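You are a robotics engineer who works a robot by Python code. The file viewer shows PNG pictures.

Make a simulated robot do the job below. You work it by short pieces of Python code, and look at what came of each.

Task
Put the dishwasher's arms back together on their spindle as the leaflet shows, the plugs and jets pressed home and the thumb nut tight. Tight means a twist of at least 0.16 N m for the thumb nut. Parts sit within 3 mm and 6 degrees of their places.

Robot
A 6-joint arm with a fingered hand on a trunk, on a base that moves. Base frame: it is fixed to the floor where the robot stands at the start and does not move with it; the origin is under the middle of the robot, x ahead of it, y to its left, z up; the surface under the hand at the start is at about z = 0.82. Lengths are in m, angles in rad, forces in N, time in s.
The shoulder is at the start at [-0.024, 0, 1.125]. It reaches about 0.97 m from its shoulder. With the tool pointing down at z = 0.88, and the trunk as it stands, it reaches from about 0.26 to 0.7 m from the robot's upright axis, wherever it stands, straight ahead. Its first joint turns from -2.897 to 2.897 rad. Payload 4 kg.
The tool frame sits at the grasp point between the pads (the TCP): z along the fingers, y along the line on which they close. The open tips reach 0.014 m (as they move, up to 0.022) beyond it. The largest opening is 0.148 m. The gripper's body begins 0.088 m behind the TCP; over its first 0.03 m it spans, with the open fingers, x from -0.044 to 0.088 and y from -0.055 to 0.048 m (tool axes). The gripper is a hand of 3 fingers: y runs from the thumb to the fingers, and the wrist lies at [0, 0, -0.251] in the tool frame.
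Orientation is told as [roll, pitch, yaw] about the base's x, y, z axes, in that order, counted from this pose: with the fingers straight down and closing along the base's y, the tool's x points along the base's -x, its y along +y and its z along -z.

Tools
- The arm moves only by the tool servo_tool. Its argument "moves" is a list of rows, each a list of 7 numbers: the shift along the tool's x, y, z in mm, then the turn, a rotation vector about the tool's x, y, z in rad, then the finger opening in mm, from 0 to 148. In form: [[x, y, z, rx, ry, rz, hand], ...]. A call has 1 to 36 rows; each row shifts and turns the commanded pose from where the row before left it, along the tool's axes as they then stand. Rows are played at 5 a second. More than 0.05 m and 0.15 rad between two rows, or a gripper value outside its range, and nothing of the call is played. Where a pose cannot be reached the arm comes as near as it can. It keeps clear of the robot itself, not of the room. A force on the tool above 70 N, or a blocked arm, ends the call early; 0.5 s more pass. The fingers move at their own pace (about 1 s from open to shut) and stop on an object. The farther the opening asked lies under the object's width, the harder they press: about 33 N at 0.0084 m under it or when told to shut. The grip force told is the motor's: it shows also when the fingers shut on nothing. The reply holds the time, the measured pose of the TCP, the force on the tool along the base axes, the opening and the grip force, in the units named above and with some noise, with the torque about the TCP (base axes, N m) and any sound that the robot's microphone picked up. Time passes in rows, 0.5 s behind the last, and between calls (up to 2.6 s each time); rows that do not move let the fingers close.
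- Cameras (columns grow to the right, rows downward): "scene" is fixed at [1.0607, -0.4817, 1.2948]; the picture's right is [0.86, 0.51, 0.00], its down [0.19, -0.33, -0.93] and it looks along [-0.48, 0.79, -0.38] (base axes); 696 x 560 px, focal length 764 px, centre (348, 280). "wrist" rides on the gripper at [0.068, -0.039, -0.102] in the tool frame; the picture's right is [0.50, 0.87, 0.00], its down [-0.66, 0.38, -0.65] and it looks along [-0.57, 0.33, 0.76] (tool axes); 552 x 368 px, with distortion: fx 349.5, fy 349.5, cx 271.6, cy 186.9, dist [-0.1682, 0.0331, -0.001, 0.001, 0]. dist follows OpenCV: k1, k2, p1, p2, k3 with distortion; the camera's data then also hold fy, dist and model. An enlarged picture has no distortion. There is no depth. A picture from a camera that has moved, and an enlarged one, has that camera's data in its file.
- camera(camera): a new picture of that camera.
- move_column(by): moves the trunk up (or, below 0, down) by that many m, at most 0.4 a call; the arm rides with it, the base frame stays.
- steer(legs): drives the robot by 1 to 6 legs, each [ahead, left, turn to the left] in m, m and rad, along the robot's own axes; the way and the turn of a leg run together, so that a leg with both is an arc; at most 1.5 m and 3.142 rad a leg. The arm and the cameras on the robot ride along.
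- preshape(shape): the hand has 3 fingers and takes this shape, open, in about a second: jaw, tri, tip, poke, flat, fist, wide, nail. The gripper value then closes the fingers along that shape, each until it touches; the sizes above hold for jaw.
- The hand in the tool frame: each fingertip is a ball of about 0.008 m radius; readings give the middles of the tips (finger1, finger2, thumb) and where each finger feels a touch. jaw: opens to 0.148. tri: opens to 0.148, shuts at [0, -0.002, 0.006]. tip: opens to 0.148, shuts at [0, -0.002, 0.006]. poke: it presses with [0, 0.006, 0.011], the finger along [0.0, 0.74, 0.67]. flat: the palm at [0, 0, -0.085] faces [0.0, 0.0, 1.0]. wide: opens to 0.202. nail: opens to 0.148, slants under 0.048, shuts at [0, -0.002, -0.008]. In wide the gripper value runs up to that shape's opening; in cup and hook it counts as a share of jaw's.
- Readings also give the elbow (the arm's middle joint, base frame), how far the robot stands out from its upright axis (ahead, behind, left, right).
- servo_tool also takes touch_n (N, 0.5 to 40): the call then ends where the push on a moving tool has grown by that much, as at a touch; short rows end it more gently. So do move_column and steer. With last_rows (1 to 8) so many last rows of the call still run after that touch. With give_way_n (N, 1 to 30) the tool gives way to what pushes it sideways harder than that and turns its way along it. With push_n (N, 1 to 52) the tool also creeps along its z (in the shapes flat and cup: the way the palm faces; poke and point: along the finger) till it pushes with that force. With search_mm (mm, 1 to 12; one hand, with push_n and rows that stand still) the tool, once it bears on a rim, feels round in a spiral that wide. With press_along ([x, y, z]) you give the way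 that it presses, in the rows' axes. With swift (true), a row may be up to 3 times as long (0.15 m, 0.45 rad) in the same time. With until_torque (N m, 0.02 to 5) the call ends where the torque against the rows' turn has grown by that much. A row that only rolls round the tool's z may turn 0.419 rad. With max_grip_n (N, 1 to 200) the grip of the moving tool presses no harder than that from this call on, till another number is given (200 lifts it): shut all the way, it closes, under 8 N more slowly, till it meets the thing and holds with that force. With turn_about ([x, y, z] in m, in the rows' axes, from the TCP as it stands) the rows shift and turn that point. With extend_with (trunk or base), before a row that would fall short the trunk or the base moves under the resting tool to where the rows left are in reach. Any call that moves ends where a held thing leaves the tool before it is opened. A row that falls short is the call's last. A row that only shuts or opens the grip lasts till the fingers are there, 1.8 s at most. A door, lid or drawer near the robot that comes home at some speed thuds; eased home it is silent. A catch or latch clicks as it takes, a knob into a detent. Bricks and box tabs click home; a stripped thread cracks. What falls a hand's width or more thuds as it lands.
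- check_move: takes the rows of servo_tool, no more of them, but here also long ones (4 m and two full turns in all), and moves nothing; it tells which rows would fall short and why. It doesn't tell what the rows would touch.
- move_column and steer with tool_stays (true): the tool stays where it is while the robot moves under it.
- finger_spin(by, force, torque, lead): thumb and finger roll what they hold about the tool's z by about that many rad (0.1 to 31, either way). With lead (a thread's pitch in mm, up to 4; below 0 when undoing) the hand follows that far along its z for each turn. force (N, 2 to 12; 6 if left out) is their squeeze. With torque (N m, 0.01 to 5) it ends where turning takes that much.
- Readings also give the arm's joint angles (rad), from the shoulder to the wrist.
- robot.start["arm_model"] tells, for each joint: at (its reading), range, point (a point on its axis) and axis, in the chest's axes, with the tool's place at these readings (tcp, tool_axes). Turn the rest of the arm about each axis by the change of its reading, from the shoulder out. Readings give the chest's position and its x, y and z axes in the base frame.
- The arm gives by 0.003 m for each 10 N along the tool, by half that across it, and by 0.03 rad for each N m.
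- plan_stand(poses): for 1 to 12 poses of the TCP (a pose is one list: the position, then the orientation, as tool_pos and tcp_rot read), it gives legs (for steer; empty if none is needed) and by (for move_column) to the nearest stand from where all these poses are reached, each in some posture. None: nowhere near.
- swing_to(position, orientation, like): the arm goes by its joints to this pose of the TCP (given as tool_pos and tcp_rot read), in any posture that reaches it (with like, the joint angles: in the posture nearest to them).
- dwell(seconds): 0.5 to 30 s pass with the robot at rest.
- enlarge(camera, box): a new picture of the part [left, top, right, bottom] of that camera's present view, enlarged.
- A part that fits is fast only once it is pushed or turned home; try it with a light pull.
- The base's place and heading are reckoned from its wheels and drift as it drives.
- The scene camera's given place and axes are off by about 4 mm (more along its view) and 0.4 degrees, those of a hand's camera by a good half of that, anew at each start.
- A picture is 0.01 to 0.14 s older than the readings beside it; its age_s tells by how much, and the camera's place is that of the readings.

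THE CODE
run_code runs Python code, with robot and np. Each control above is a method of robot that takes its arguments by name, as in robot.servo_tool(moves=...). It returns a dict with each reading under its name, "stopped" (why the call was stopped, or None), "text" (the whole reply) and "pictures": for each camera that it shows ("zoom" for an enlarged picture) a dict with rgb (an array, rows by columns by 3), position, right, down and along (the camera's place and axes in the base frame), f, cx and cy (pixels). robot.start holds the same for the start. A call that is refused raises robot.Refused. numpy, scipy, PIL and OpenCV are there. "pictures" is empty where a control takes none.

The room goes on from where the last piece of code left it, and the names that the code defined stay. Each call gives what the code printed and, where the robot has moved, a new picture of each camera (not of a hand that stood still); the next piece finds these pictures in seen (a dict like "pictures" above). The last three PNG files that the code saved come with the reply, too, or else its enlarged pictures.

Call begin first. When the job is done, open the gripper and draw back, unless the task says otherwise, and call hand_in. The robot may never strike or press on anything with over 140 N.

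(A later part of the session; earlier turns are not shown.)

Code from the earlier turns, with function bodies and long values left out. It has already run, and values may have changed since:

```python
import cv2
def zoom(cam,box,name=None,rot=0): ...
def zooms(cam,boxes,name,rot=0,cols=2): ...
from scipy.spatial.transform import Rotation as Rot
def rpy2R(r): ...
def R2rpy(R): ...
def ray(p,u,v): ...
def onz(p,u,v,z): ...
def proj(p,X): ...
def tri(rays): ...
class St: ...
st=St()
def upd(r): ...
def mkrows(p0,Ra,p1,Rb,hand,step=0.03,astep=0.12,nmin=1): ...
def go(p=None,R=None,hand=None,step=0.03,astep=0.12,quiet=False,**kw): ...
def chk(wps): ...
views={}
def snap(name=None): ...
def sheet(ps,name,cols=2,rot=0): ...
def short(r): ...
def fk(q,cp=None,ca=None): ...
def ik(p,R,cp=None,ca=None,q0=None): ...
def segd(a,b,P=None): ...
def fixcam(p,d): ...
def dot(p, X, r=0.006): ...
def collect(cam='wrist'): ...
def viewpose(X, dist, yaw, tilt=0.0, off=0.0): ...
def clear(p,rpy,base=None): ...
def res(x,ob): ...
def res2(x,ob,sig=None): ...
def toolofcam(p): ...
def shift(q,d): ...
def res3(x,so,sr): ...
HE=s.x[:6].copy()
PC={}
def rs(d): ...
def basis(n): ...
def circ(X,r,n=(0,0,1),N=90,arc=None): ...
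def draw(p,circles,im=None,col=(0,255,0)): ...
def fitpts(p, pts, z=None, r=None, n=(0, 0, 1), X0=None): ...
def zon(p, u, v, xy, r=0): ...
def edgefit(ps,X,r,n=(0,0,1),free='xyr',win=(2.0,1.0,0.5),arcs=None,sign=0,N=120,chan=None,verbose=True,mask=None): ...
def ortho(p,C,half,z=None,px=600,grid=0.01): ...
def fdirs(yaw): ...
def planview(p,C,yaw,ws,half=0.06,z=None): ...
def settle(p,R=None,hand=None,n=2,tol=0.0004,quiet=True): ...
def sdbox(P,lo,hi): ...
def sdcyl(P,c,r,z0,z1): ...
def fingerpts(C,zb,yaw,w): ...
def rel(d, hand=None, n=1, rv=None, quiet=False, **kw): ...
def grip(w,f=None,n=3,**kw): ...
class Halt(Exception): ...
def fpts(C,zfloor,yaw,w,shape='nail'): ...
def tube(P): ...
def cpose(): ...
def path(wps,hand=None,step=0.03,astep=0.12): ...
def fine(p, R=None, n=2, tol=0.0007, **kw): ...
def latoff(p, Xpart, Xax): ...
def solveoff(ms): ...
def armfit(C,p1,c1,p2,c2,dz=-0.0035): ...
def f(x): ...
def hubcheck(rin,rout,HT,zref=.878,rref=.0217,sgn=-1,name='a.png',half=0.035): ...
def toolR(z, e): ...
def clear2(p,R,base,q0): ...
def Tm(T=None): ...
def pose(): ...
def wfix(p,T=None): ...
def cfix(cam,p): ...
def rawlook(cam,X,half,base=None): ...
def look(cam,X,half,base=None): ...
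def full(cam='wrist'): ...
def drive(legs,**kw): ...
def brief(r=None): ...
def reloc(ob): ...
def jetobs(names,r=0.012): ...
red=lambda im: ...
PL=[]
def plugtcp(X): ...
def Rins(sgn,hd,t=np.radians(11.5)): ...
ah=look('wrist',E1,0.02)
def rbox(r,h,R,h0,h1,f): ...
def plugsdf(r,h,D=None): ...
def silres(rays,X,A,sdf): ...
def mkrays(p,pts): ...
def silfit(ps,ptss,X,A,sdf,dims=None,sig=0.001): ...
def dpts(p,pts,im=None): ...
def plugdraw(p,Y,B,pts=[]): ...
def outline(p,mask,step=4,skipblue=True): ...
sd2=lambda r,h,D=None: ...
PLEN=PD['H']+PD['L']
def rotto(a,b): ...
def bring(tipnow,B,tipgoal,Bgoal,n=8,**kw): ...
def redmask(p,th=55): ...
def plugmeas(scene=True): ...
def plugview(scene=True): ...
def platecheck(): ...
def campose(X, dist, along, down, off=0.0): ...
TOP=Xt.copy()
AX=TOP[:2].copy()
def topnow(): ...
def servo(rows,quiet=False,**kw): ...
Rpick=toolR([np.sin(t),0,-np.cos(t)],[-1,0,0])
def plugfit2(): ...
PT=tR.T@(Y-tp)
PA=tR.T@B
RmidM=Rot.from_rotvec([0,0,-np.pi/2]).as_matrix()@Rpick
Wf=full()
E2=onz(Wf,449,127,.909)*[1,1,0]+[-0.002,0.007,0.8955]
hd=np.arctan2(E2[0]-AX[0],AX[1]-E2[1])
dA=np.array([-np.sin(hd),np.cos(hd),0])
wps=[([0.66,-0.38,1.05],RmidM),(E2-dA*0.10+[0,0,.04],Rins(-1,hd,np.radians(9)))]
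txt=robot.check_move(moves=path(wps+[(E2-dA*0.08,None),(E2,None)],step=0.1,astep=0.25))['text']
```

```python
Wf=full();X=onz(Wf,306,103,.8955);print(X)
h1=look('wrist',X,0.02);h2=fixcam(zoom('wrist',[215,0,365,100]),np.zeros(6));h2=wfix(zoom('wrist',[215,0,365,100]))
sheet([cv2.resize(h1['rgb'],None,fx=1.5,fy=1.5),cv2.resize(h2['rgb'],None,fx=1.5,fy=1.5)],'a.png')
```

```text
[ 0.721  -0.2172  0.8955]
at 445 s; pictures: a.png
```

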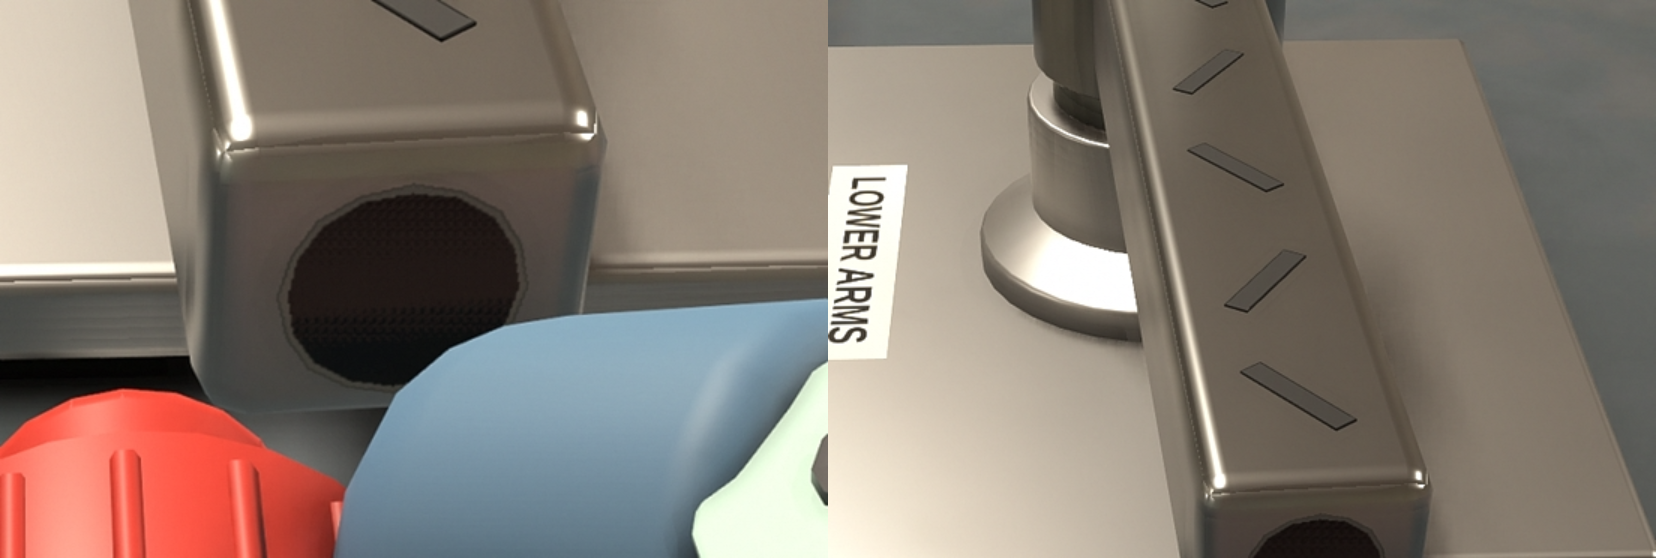

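```python
s4=onz(h2,313.7,264,.9095);s1=onz(h2,253.7,47.7,.9095);hd=np.arctan2(s4[0]-s1[0],s1[1]-s4[1]);print(s4,s1,hd)
dA=np.array([-np.sin(hd),np.cos(hd),0])
Xr,rhole=edgefit([ah],onz(ah,276.5,198,.8955),.0086,n=(-.05,1,0),free='xyr',sign=1,win=(1.,.5,.3))
E2=onz(h1,269,192.7,.8955);Ef,_=edgefit([h1],E2,rhole,n=dA,free='xyz',sign=1,win=(1.,.5,.3))
tp,tR=pose();B=tR@PA
bring(tp+tR@PT+B*PLEN,B,E2-dA*0.04,dA,n=10);upd(robot.dwell(seconds=.5))
h3=look('wrist',E2,0.02);Eg,_=edgefit([h3],E2,rhole,n=dA,free='xyz',sign=1,win=(3,1.5,.5,.3))
print(tri([ray(h1,*proj(h1,Ef)),ray(h3,*proj(h3,Eg))]))
tp,tR=pose();Y0=tp+tR@PT;B0=tR@PA
a=look('wrist',Y0+B0*.012,0.024);oa=outline(a,redmask(a,0));Y,B,x=silfit([a],[oa],Y0,B0,plugsdf);print('expected',Y0,B0)
sheet([cv2.resize(plugdraw(a,Y,B,oa),None,fx=1.5,fy=1.5),cv2.resize(draw(h3,[(Eg,rhole,dA)]),None,fx=1.5,fy=1.5),cv2.resize(plugdraw(a,Y0,B0),None,fx=1.5,fy=1.5)],'a.png')
```

```text
[ 0.719  -0.1991  0.9095] [ 0.7112 -0.0999  0.9095] 0.0779498224528892
circle [0.6905 0.2031 0.8951] r 8.61 mm inl 110 / 120
circle [ 0.7206 -0.2167  0.8946] r 8.61 mm inl 93 / 120
t 447.1 pos [ 0.7239 -0.2835  0.8968] rot [-1.293  1.028 -2.842] F [-0.2, 0.1, 0.1] T [-0.02, 0.02, 0.02] w 0.0246 g 17.9 
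    touch : [[0.0131, 0.0085, 0.0053], [-0.0123, 0.0087, 0.004], [0.0011, -0.0124, 0.0054]]
circle [ 0.7218 -0.2182  0.8943] r 8.61 mm inl 114 / 120
(array([ 0.7214, -0.2103,  0.8897]), [0.21, 0.21])
fit [ 0.7278 -0.2864  0.8956] [-0.068   0.9957 -0.0637] 2nd cam shift [0. 0. 0.] inl 0.83 {}
expected [ 0.7266 -0.2866  0.8953] [-0.0787  0.9969  0.002 ]
at 448 s; pictures: scene, wrist, a.png
```

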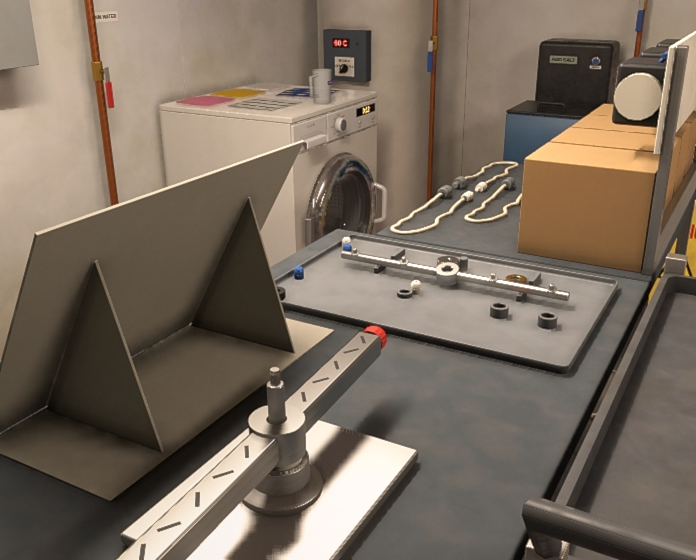

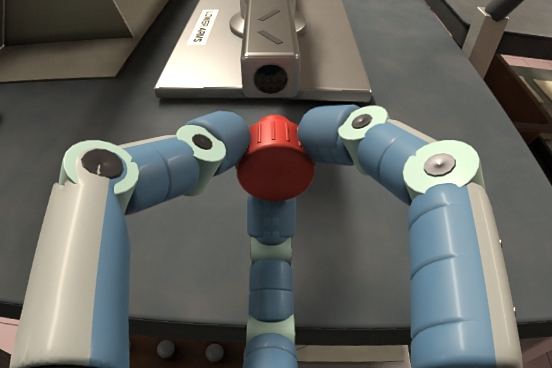

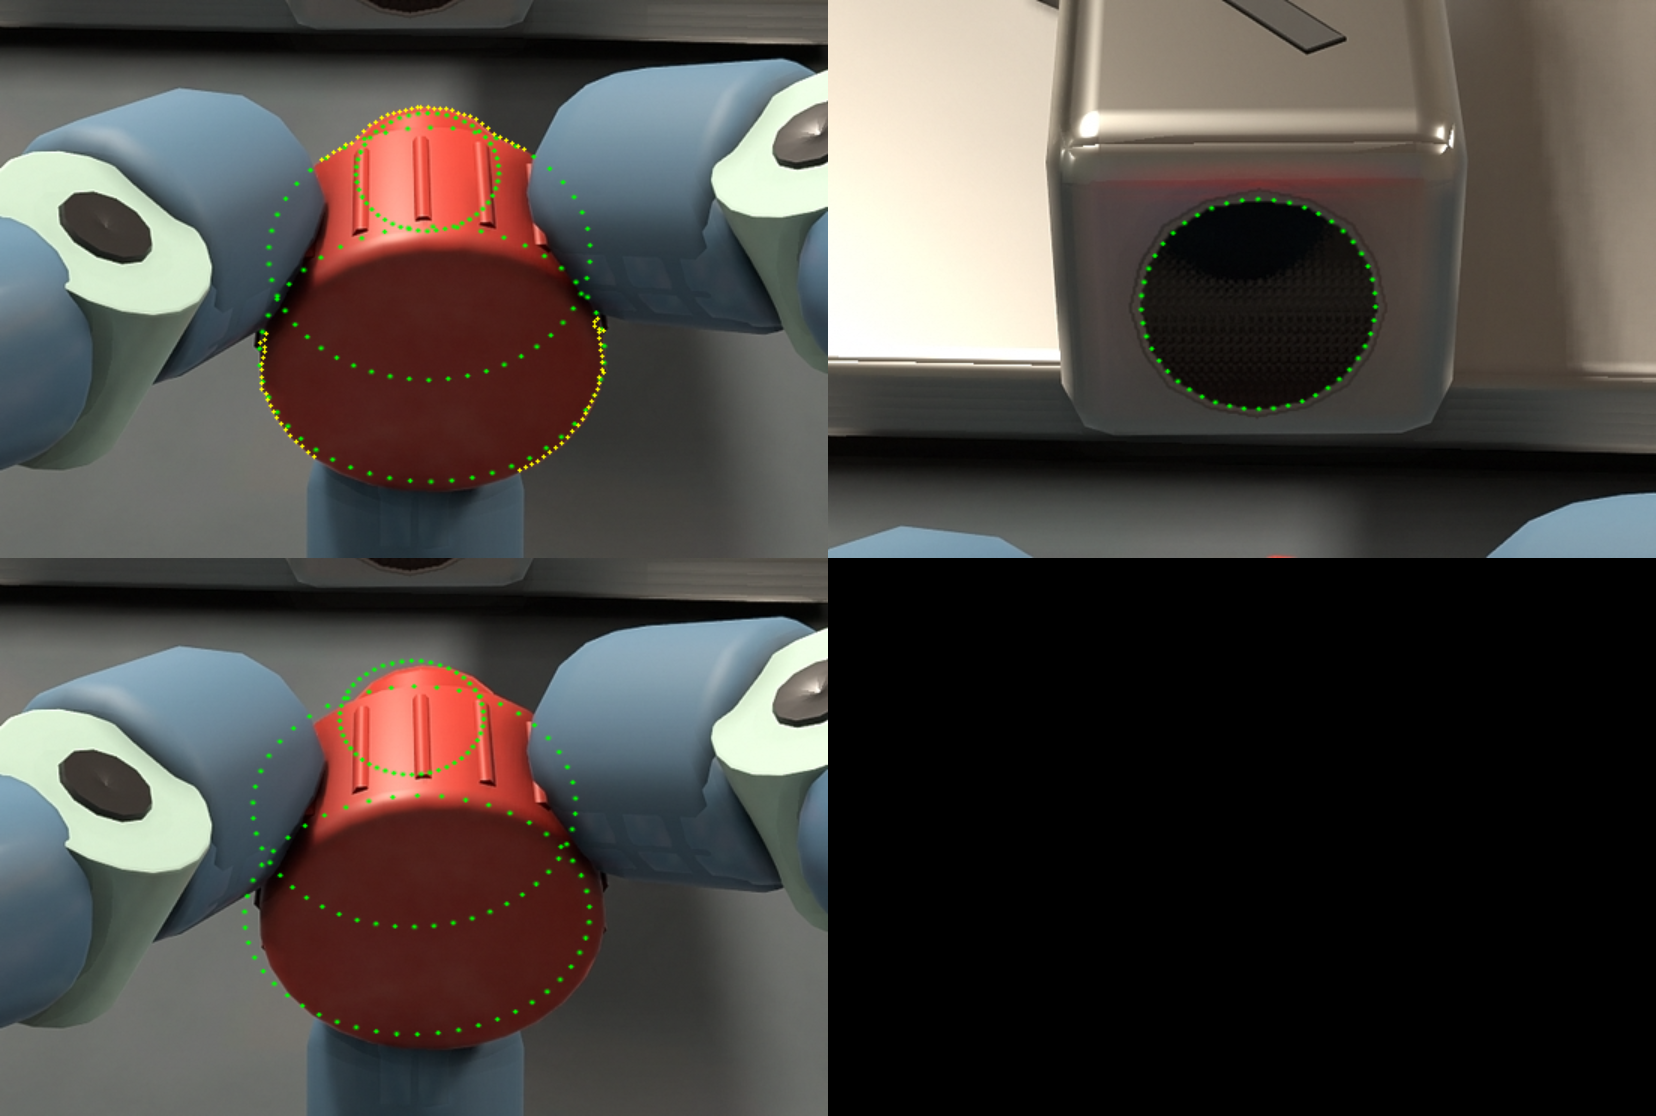

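```python
PT=tR.T@(Y-tp);PA=tR.T@B
E2=Eg.copy()
bring(Y+B*PLEN,B,E2-dA*0.022,dA,n=8);upd(robot.dwell(seconds=.5))
def relmeas():
    h=look('wrist',E2,0.016);Eg,_=edgefit([h],E2,rhole,n=dA,free='xyz',sign=1,win=(2,1,.5,.3),mask=lambda p,uv:not redmask(p,75)[int(uv[1])+3,int(uv[0])])
    tp,tR=pose();Y0=tp+tR@PT;B0=tR@PA
    a=look('wrist',Y0+B0*.012,0.024);oa=outline(a,redmask(a,0));Y,B,x=silfit([a],[oa],Y0,B0,plugsdf);print('expected',Y0,B0)
    sheet([cv2.resize(plugdraw(a,Y,B,oa),None,fx=1.5,fy=1.5),cv2.resize(draw(h,[(Eg,rhole,dA)]),None,fx=1.5,fy=1.5)],'a.png')
    d=Y+B*PLEN-Eg;print('tip-hole: along',d@dA*1000,'side',(d[0]*dA[1]-d[1]*dA[0])*1000,'up',d[2]*1000);return Y,B,Eg
Y,B,Eg=relmeas()
```

```text
t 449.7 pos [ 0.7231 -0.2654  0.8931] rot [-1.416  1.042 -2.945] F [1.2, 0.1, -0.5] T [-0.01, 0.0, 0.0] w 0.0245 g 17.7 
    touch : [[0.0129, 0.0085, 0.0045], [-0.0113, 0.0086, 0.0037], [0.0004, -0.0114, 0.0062]]
circle [ 0.7214 -0.2176  0.8952] r 8.61 mm inl 101 / 120
fit [ 0.7254 -0.2679  0.8945] [-0.078   0.9969 -0.0074] 2nd cam shift [0. 0. 0.] inl 0.75 {}
expected [ 0.7273 -0.2684  0.8922] [-0.0708  0.9975  0.0005]
tip-hole: along -21.427327073013394 side 0.10439914855970948 up -0.8903614003628046
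at 450 s; pictures: scene, wrist, a.png
```

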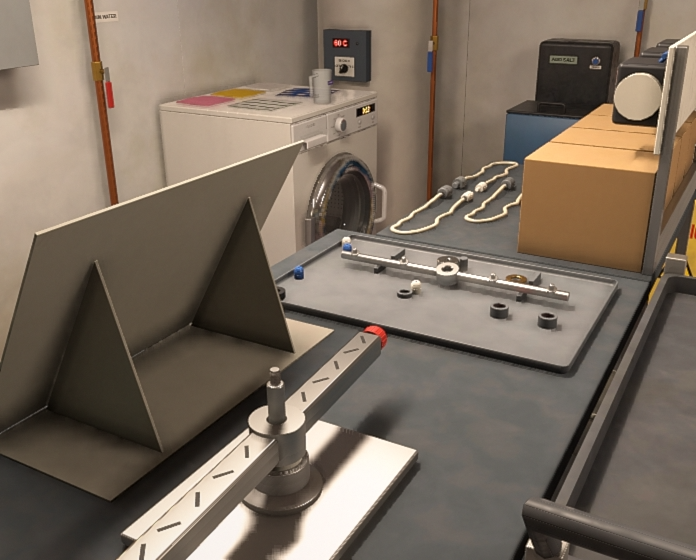

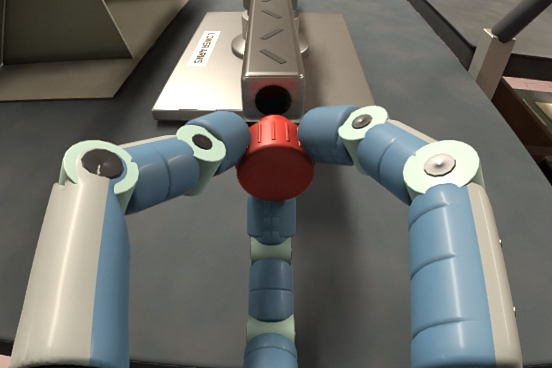

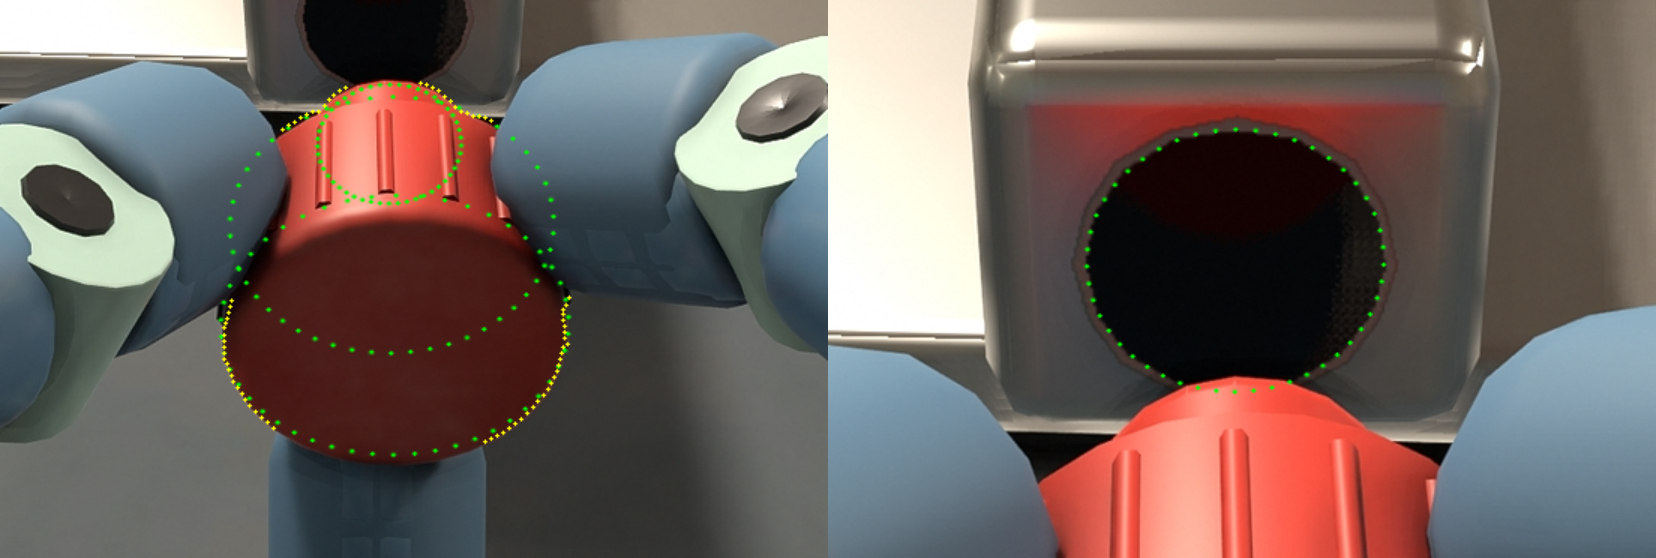

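```python
raw=snap();tc,Rc=toolofcam(raw);print(tc-np.array(st.r['tool_pos']),Rot.from_matrix(Rc@rpy2R(st.r['tcp_rot']).T).as_rotvec(),st.T)
rel(dA*0.018+[0,0,0.0006],n=9,touch_n=3);upd(robot.dwell(seconds=.5))
raw=snap();tc,Rc=toolofcam(raw);print(tc-np.array(st.r['tool_pos']),Rot.from_matrix(Rc@rpy2R(st.r['tcp_rot']).T).as_rotvec())
sheet(plugview(False),'a.png',1)
```

```text
[-0.0003  0.0014  0.0018] [0.0016 0.0007 0.0016] [ 0.     -0.0014  0.0014]
t 452.5 pos [ 0.7198 -0.2473  0.8963] rot [-1.418  1.042 -2.945] F [0.5, 0.2, -0.9] T [-0.04, -0.02, -0.03] w 0.0251 g 17.5 
    touch : [[0.0127, 0.0084, 0.0057], [-0.0126, 0.0088, 0.0039], [0.0012, -0.0123, 0.005]]
[0.0014 0.0011 0.0012] [-0.0006 -0.0012  0.0022]
at 453 s; pictures: scene, wrist, a.png
```

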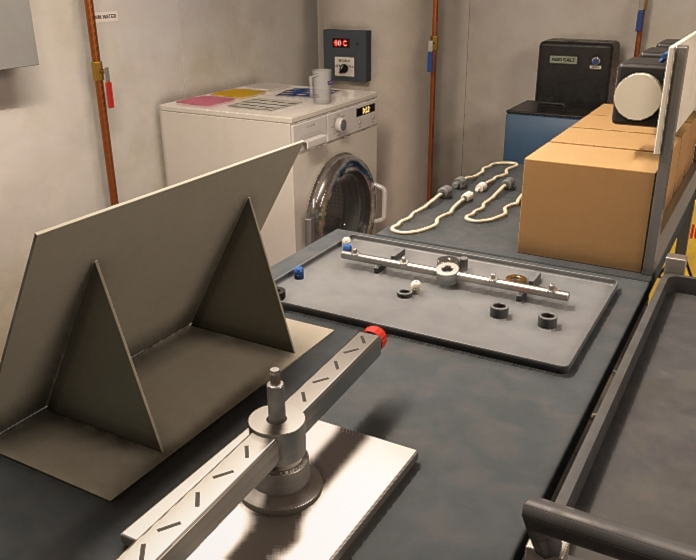

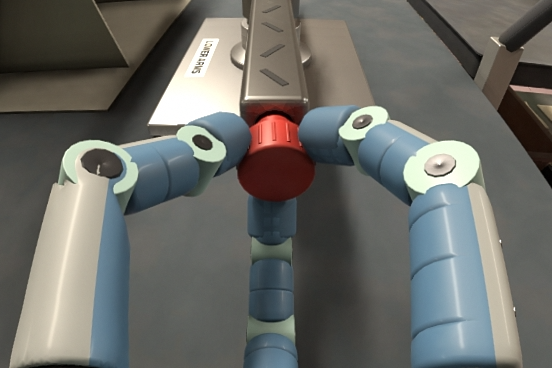

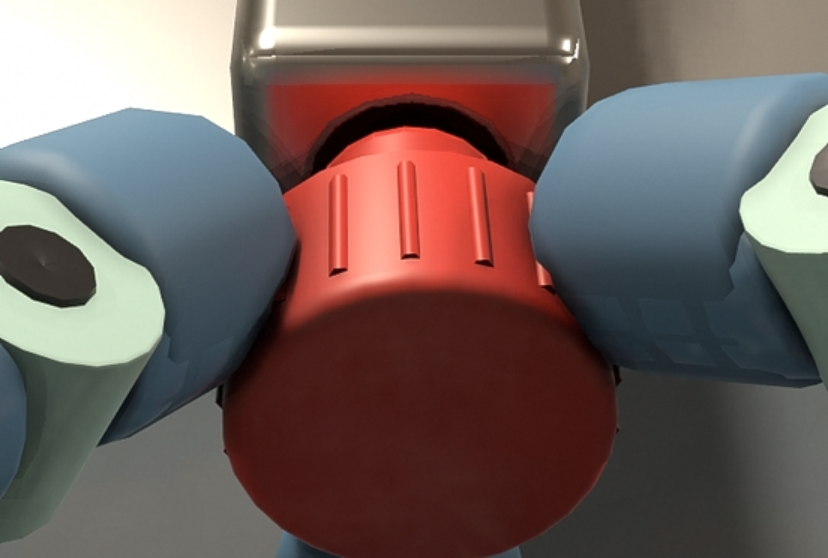

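```python
p0=pose()[0]
r=rel(dA*0.016,n=16,touch_n=4);print('advance',(pose()[0]-p0)@dA)
sheet(plugview(False),'a.png',1)
```

```text
t 455.9 pos [ 0.7204 -0.2382  0.8962] rot [-1.418  1.042 -2.945] F [-0.8, 0.1, 1.2] T [0.0, 0.0, -0.02] w 0.0255 g 18.2 STOP stopped in row 12: the force on the tool changed by as much as was asked; the commanded pose now lies on the row's line, as far along as the tool got
    touch : [[0.013, 0.0077, 0.0058], [-0.0122, 0.0087, 0.0033], [0.0015, -0.0118, 0.0049]]
advance 0.009548947919218042
at 456 s; pictures: scene, wrist, a.png
```

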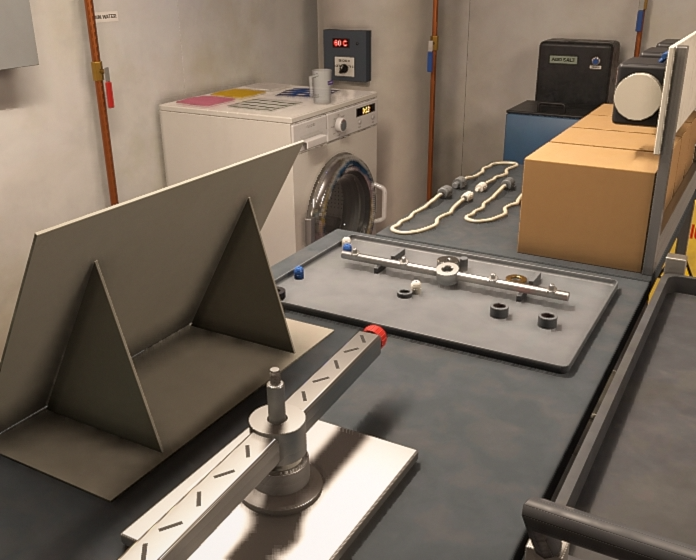

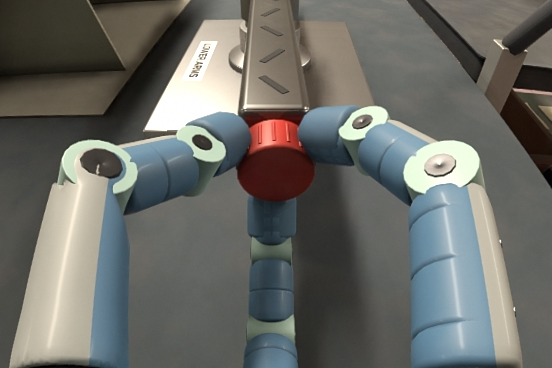

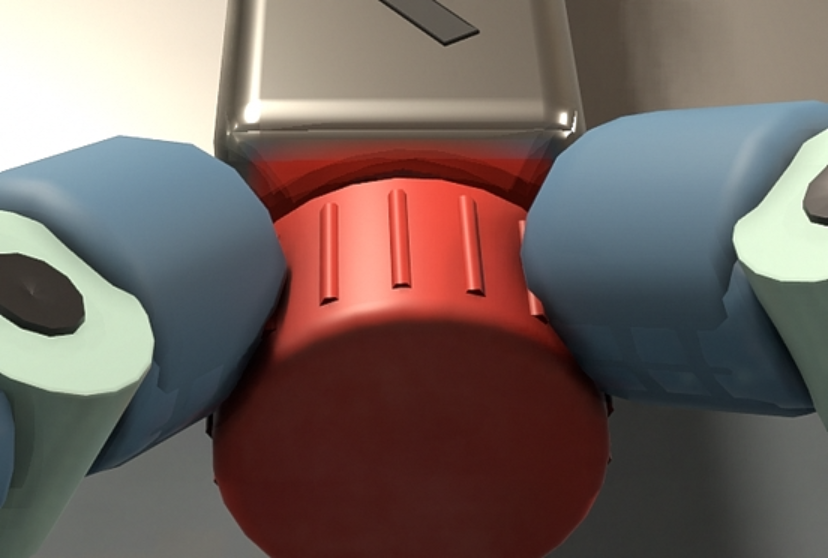

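```python
grip(0,30,n=2,quiet=True)
for i in range(7):
    r=rel(dA*0.003,n=3);X=topnow();print('   top moved',(X-TOP)*1000)
    if -r['wrist_force'][1]>17.5 or np.linalg.norm(X-TOP)>0.001: break
ims=plugview(False)
for i in range(6):
    F=-st.r['wrist_force'][1]
    if F<3: break
    rel(-dA*min(0.006,F*0.00045),n=2,quiet=True)
brief();grip(48,n=4);st.cmd=None
rel(-dA*0.035,n=5);grip(0,33,n=6)
ims+=[cv2.resize(look('wrist',E2,0.03)['rgb'],None,fx=1.5,fy=1.5)];sheet(ims,'a.png')
```

```text
t 457.9 pos [ 0.7205 -0.2378  0.8972] rot [-1.42   1.045 -2.945] F [-0.3, -3.4, 0.0] T [0.03, 0.0, 0.01] w 0.0256 g 30.7 
    touch : [[0.0129, 0.008, 0.0049], [-0.0122, 0.0078, 0.0041], [-0.0003, -0.0118, 0.0047]]
   top moved [ 0.001  -0.0113  0.    ]
t 459.0 pos [ 0.7185 -0.2333  0.8958] rot [-1.42   1.045 -2.945] F [0.4, -6.6, -0.6] T [-0.01, -0.01, 0.0] w 0.0257 g 30.0 
    touch : [[0.0132, 0.0074, 0.0046], [-0.0127, 0.0082, 0.004], [-0.0006, -0.0124, 0.0048]]
   top moved [-0.0007 -0.0042  0.    ]
t 460.1 pos [ 0.7195 -0.2333  0.8965] rot [-1.42   1.044 -2.946] F [1.3, -8.7, 0.5] T [-0.01, -0.02, -0.03] w 0.0257 g 29.7 
    touch : [[0.0127, 0.0077, 0.0048], [-0.0125, 0.0081, 0.0044], [-0.0003, -0.0129, 0.0041]]
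   top moved [ 0.0024 -0.0077  0.    ]
t 461.2 pos [ 0.7204 -0.2333  0.896 ] rot [-1.42   1.044 -2.948] F [2.3, -11.7, 0.8] T [0.07, 0.0, -0.02] w 0.0257 g 29.1 
    touch : [[0.0134, 0.0078, 0.005], [-0.0129, 0.0086, 0.0045], [0.0002, -0.0121, 0.0044]]
   top moved [ 0.0004 -0.0048  0.    ]
t 462.3 pos [ 0.7213 -0.2311  0.8967] rot [-1.421  1.044 -2.948] F [-0.4, -15.1, 1.2] T [0.07, 0.01, 0.04] w 0.0257 g 30.7 
    touch : [[0.0126, 0.0076, 0.0053], [-0.0122, 0.0087, 0.0038], [0.0004, -0.0135, 0.0064]]
   top moved [ 0.0027 -0.003   0.    ]
t 463.2 pos [ 0.7213 -0.2303  0.8975] rot [-1.425  1.042 -2.955] F [1.4, -16.2, -1.0] T [0.11, -0.05, -0.12] w 0.0261 g 30.5 
    touch : [[0.0134, 0.0081, 0.0067], [-0.0128, 0.0074, 0.0044], [0.0011, -0.0121, 0.0064]]
    heard : snap
   top moved [ 0.0008 -0.0018  0.    ]
t 464.0 pos [ 0.7216 -0.23    0.8976] rot [-1.429  1.044 -2.961] F [3.2, -23.7, -0.6] T [0.15, -0.04, -0.22] w 0.0262 g 29.8 
    touch : [[0.0144, 0.0065, 0.0071], [-0.0133, 0.0083, 0.0044], [0.0007, -0.0118, 0.0052]]
   top moved [-0.0007  0.005   0.    ]
t 466.3 pos [ 0.7207 -0.2314  0.8971] rot [-1.421  1.043 -2.949] F [0.4, -1.7, 0.4] T [0.02, -0.02, -0.04] w 0.0258 g 23.7 
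    touch : [[0.0139, 0.0082, 0.006], [-0.0131, 0.0084, 0.0034], [0.0002, -0.0123, 0.0048]]
t 468.0 pos [ 0.7206 -0.2312  0.8961] rot [-1.42   1.042 -2.944] F [0.18, -0.9, 0.24] T [-0.02, 0.0, 0.0] w 0.0498 g 0.0 
t 469.5 pos [ 0.7234 -0.2652  0.8968] rot [-1.42   1.044 -2.944] F [0.3, -0.4, 0.3] T [-0.02, 0.0, 0.03] w 0.0498 g 0.1 
t 472.4 pos [ 0.7234 -0.2647  0.8966] rot [-1.42   1.042 -2.944] F [-0.05, 0.15, 0.06] T [-0.01, 0.0, -0.02] w 0.0003 g 33.1
at 472 s; pictures: scene, wrist, a.png
```

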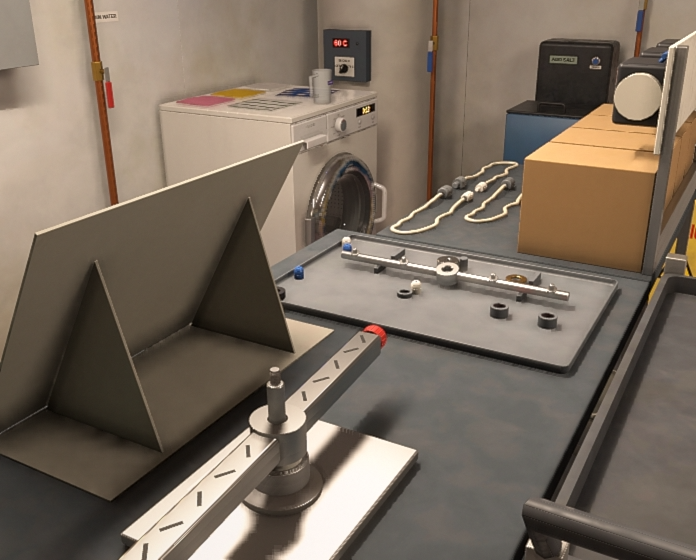

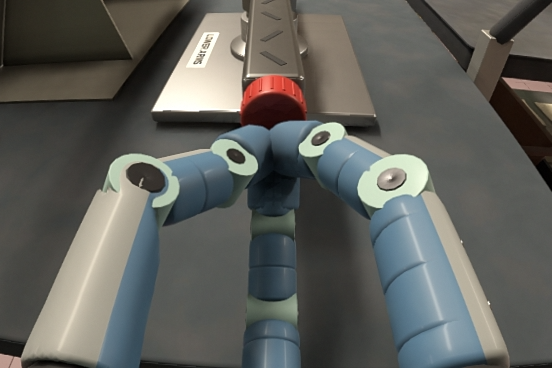

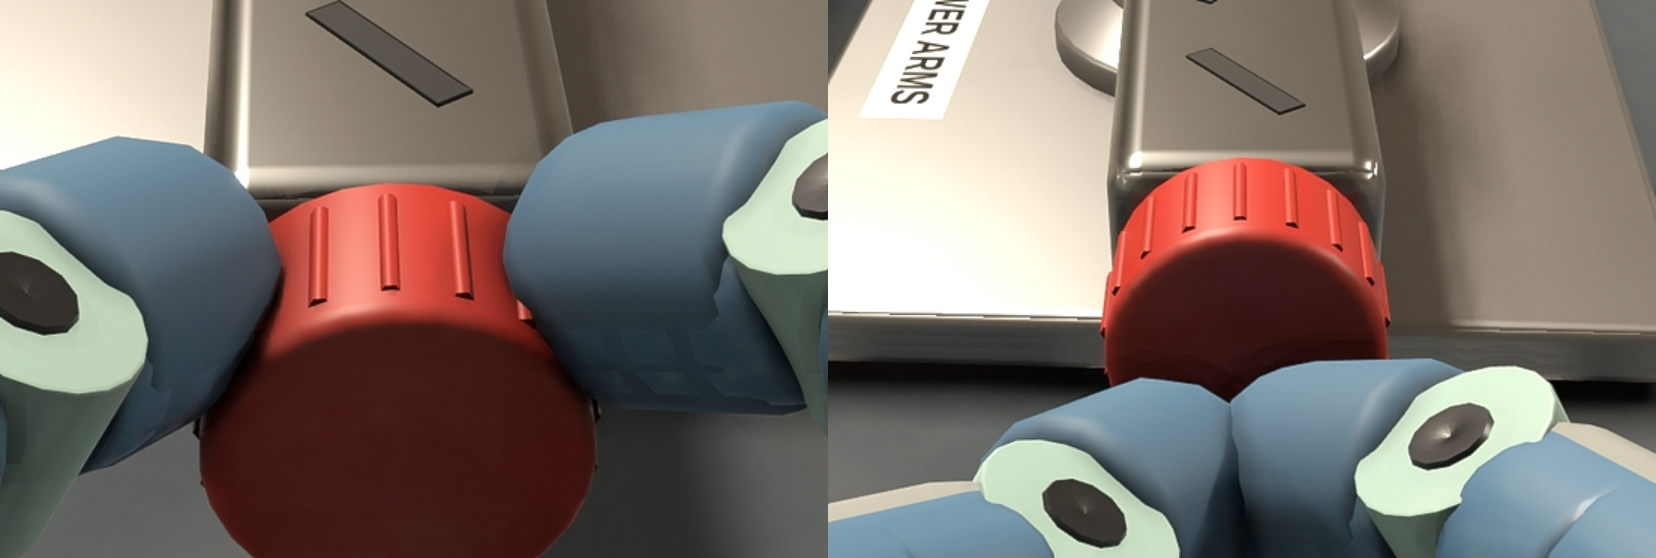

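```python
r=rel(dA*0.025,n=16,touch_n=3)
for i in range(8):
    r=rel(dA*(0.004 if i<2 else 0.002),n=3,quiet=True);X=topnow();print(r['wrist_force'],'top moved',(X-TOP)*1000)
    if -r['wrist_force'][1]>21 or np.linalg.norm(X-TOP)>0.001: break
for i in range(6):
    F=-st.r['wrist_force'][1]
    if F<6: break
    rel(-dA*min(0.005,(F-3)*0.0004),n=2,quiet=True)
brief()
side=np.array([-dA[1],dA[0],0])
rel(side*0.012,n=8)
rel(-dA*0.035,n=7)
p,R=campose([0.709,-0.218,0.905],0.2,[0,0,-1],[0,-1,0],0.15)
servo(path([([0.712,-0.29,0.95],None),(p,R)],hand=80,step=0.02));upd(robot.dwell(seconds=.5))
a=look('wrist',[0.709,-0.218,0.9],0.02);print(a['position'])
sheet([ortho(a,np.array([0.709,-0.218,0.905]),0.025,px=700,grid=0.005)[0]],'b.png',1)
```

```text
t 475.6 pos [ 0.7212 -0.2483  0.8961] rot [-1.42   1.042 -2.944] F [-0.5, -1.7, -0.9] T [0.01, 0.02, 0.0] w 0.0003 g 33.1 STOP stopped in row 13: the force on the tool changed by as much as was asked; the commanded pose now lies on the row's line, as far along as the tool got
[-0.2, -6.2, 0.2] top moved [0.0011 0.008  0.    ]
[1.6, -13.3, 0.5] top moved [-0.0025  0.0114  0.    ]
[1.0, -17.7, -0.5] top moved [-0.0007  0.0103  0.    ]
[1.7, -21.8, 0.2] top moved [0.0011 0.0181 0.    ]
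t 480.5 pos [ 0.7224 -0.2472  0.897 ] rot [-1.419  1.04  -2.945] F [0.3, -3.3, -0.2] T [0.01, 0.01, 0.01] w 0.0003 g 32.6 
t 482.5 pos [ 0.7098 -0.2485  0.8978] rot [-1.419  1.043 -2.942] F [0.5, 0.4, -0.6] T [0.0, 0.04, -0.01] w 0.0003 g 33.1 
t 484.3 pos [ 0.7108 -0.2824  0.8969] rot [-1.419  1.042 -2.942] F [-0.8, 0.1, 0.6] T [0.01, -0.01, 0.0] w 0.0003 g 32.8 
t 487.0 pos [ 0.7077 -0.2294  0.9785] rot [-0.306  0.473 -2.169] F [0.3, -0.6, -1.4] T [-0.01, 0.0, 0.02] w 0.08 g 0.1 
[ 0.7094 -0.2174  1.1096]
at 487 s; pictures: scene, wrist, b.png
```

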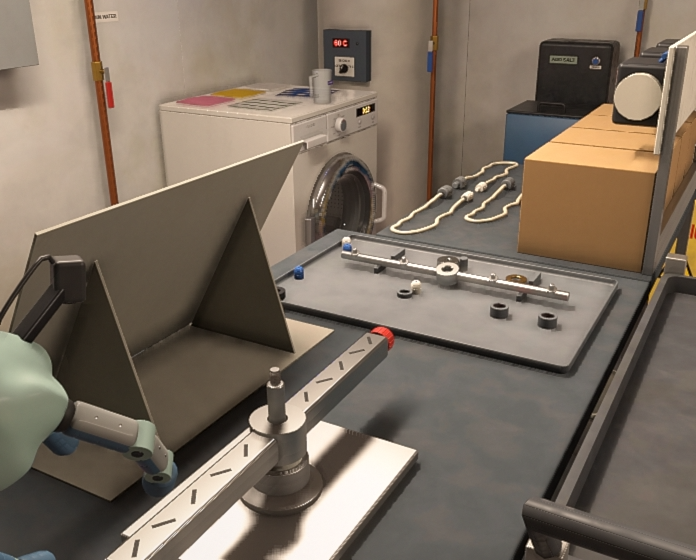

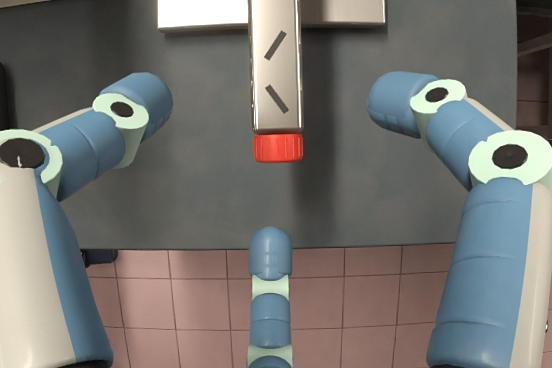

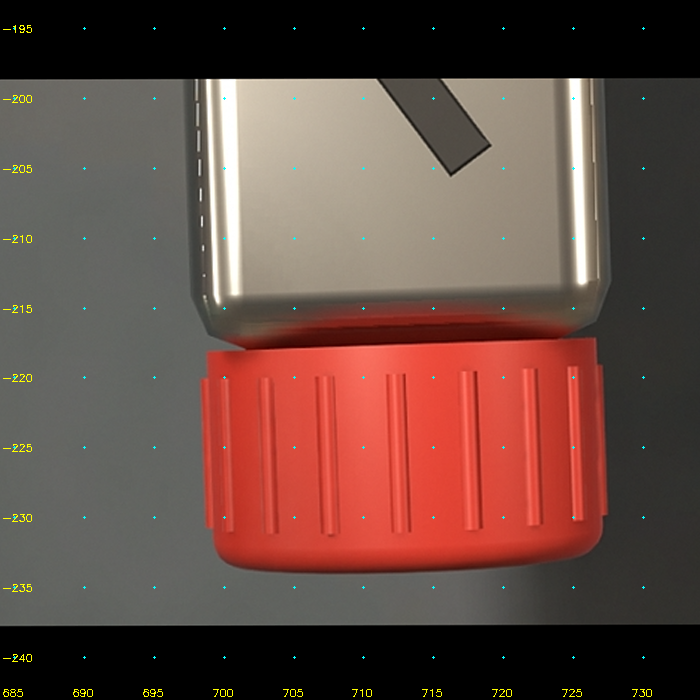

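```python
servo(path([([0.69,-0.33,1.06],[0,0,-1.6]),([0.55,-0.50,1.2],[0,0,-0.52])],hand=100),quiet=True)
drive([[-0.11,0,0],[0,0.74,0]])
```

```text
t 499.1 pos [0.4505 0.2391 1.2023] rot [-0.004  0.001 -0.548] F [0.1, 0.6, 0.5] T [-0.01, 0.03, -0.01] w 0.0986 g 0.1 
base [-0.0033, 0.2435, -0.031]
at 499 s; pictures: scene, wrist
```

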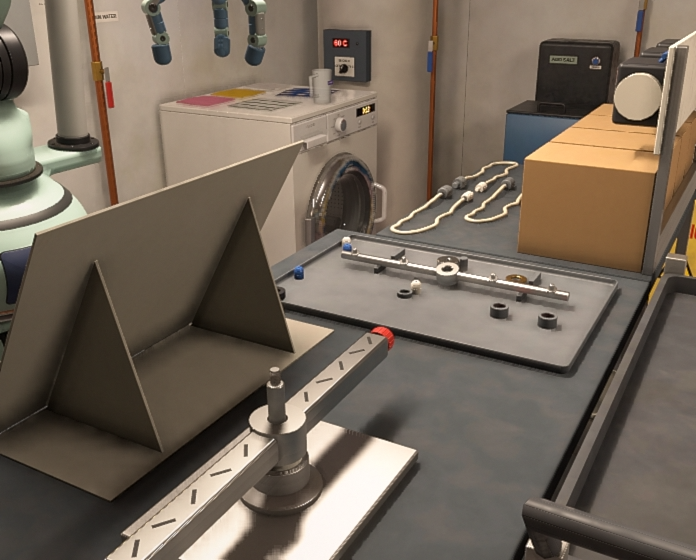

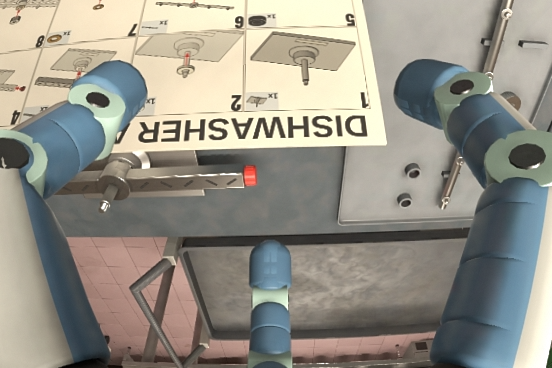

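```python
base=snap();ob=[]
pt=rawlook('wrist',TOP,0.03,base);pc=rawlook('wrist',[0.77,0.487,0.841],0.04,base)
sheet([draw(wfix(pt),[(TOP,.004)]),draw(wfix(pc),[([*PL[0][:2],.841],.013),([*PL[1][:2],.841],.013)])],'a.png')
```

```text
at 499 s; pictures: a.png
```

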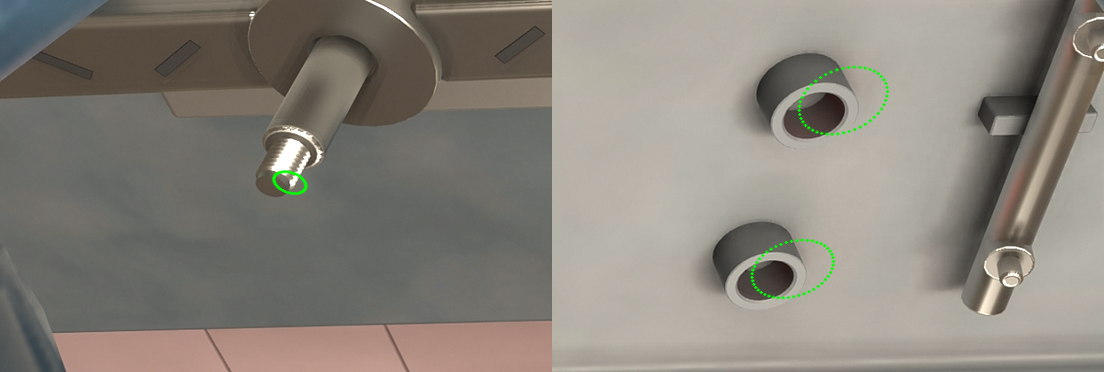

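```python
CUP=[np.r_[PL[0][:2],.841],np.r_[PL[1][:2],.841]]
reloc([(pt,TOP,(272,186)),(pc,CUP[0],(263,115)),(pc,CUP[1],(214,280))])
def basew():
    M,t=Tm();x,y,h=st.r['robot x, y, heading'];p=M@np.array([x,y,0])+t;return np.array([p[0],p[1],h+st.T[2]])
def driveto(x,y,h=0.):
    b=basew();d=np.array([x,y])-b[:2];c,s=np.cos(b[2]),np.sin(b[2])
    drive([[float(c*d[0]+s*d[1]),float(-s*d[0]+c*d[1]),float(h-b[2])]]);print('world base',basew())
print(basew());driveto(0.04,0.225,0.0)
def topobs():
    pt=rawlook('wrist',TOP,0.012);Xt,_=edgefit([wfix(pt)],TOP,.004,free='xy',win=(4,2,.6))
    sheet([draw(wfix(pt),[(Xt,.004)])],'top.png',1);return [(pt,TOP,proj(wfix(pt),Xt))]
servo(path([([0.66,0.2,1.18],[0,0,-1.2]),([0.69,0.09,1.04],[0,0,-2.0])]),quiet=True);upd(robot.dwell(seconds=.5))
ob=topobs()
servo(path([([0.68,0.42,1.06],[0,0,-1.0]),([0.47,0.53,0.99],[0,0,-1.05])]),quiet=True);upd(robot.dwell(seconds=.5))
ob+=jetobs(['b1','b2','w2','w1']);reloc(ob);print(basew())
```

```text
T [-3.9887  4.062   9.0795] res [-1.16  0.3   0.6  -0.04  0.28  0.44  0.38]
[-0.0068  0.2421 -0.0219]
t 500.4 pos [0.4943 0.2367 1.201 ] rot [-0.005  0.003 -0.517] F [0.2, -0.5, -0.6] T [0.0, 0.0, -0.04] w 0.0986 g 0.1 
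base [0.046, 0.2259, -0.012]
world base [ 0.0427  0.2249 -0.0029]
circle [ 0.7026 -0.0059  0.9633] r 4.00 mm inl 59 / 120
no dot b1
T [-5.4349  4.2537  8.6857] res [-0.01 -0.15 -0.08  0.09 -0.02]
[ 0.0414  0.2252 -0.0013]
at 509 s; pictures: scene, wrist, top.png
```

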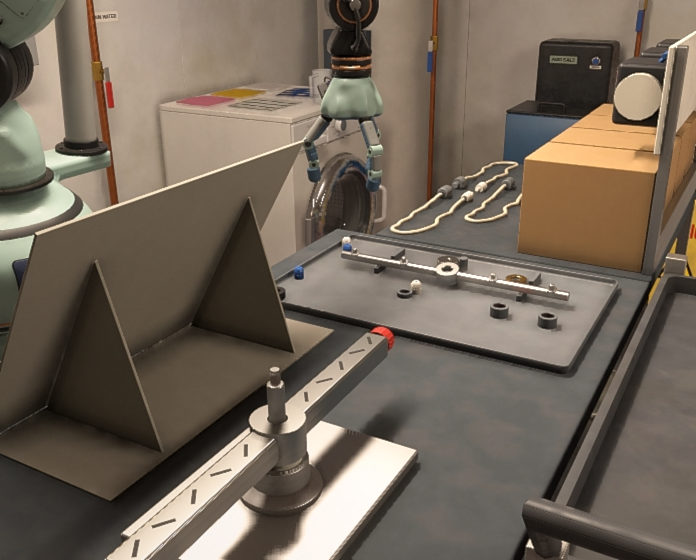

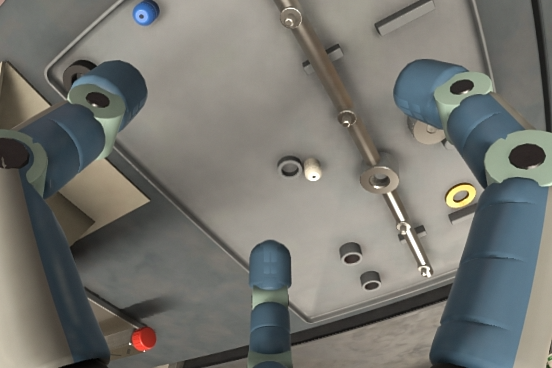

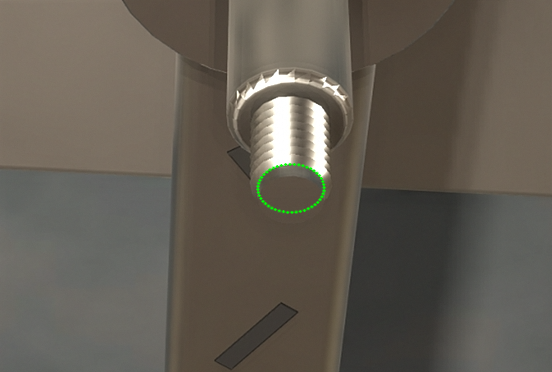

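```python
c5=fixcam(views['c5'],HE);c7=fixcam(views['c7'],HE);c6=fixcam(views['c6'],HE)
SPC,e=tri([ray(c5,115,217),ray(c6,235,266),ray(c7,367,229)]);print(SPC,e)
clear([0.40,0.43,0.93],[0,0,-1.05]);clear([SPC[0],SPC[1],0.84],[0,0,-1.05]);clear([0.42,0.45,0.92],[0,0,-2.6])
go([0.425,0.45,0.925],[0,0,-2.6],hand=60);upd(robot.dwell(seconds=.5));a1=look('wrist',SPC,0.035)
go([0.39,0.42,0.92],[0,0,-1.05],hand=60);upd(robot.dwell(seconds=.5));a2=look('wrist',SPC,0.035)
b=look('scene',SPC,0.02)
sheet([a1,a2,b],'a.png')
```

```text
[0.4167 0.3809 0.8366] [1.29, 1.04, 0.33]
[0.4  0.43 0.93] [ 0.    0.   -1.05] err 0.0000 q [-0.53  0.46  0.    2.12 -0.09  0.5   0.07] forearm 0.178 hand 0.107 cam 0.196
[0.4167 0.3809 0.84  ] [ 0.    0.   -1.05] err 0.0000 q [-0.4   0.67  0.    2.12 -0.12  0.28 -0.02] forearm 0.101 hand 0.054 cam 0.122
[0.42 0.45 0.92] [ 0.   0.  -2.6] err 0.0000 q [-0.55  0.52  0.    2.02 -0.09  0.52  1.64] forearm 0.174 hand 0.123 cam 0.192
t 512.1 pos [0.4243 0.4494 0.9243] rot [-0.004 -0.002 -2.603] F [1.1, -0.1, -0.4] T [0.01, 0.02, -0.03] w 0.0603 g 0.2 
t 515.7 pos [0.3883 0.4187 0.9207] rot [-0.001 -0.001 -1.051] F [0.9, 0.0, -0.2] T [0.02, 0.02, -0.04] w 0.0603 g 0.0
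at 516 s; pictures: scene, wrist, a.png
```

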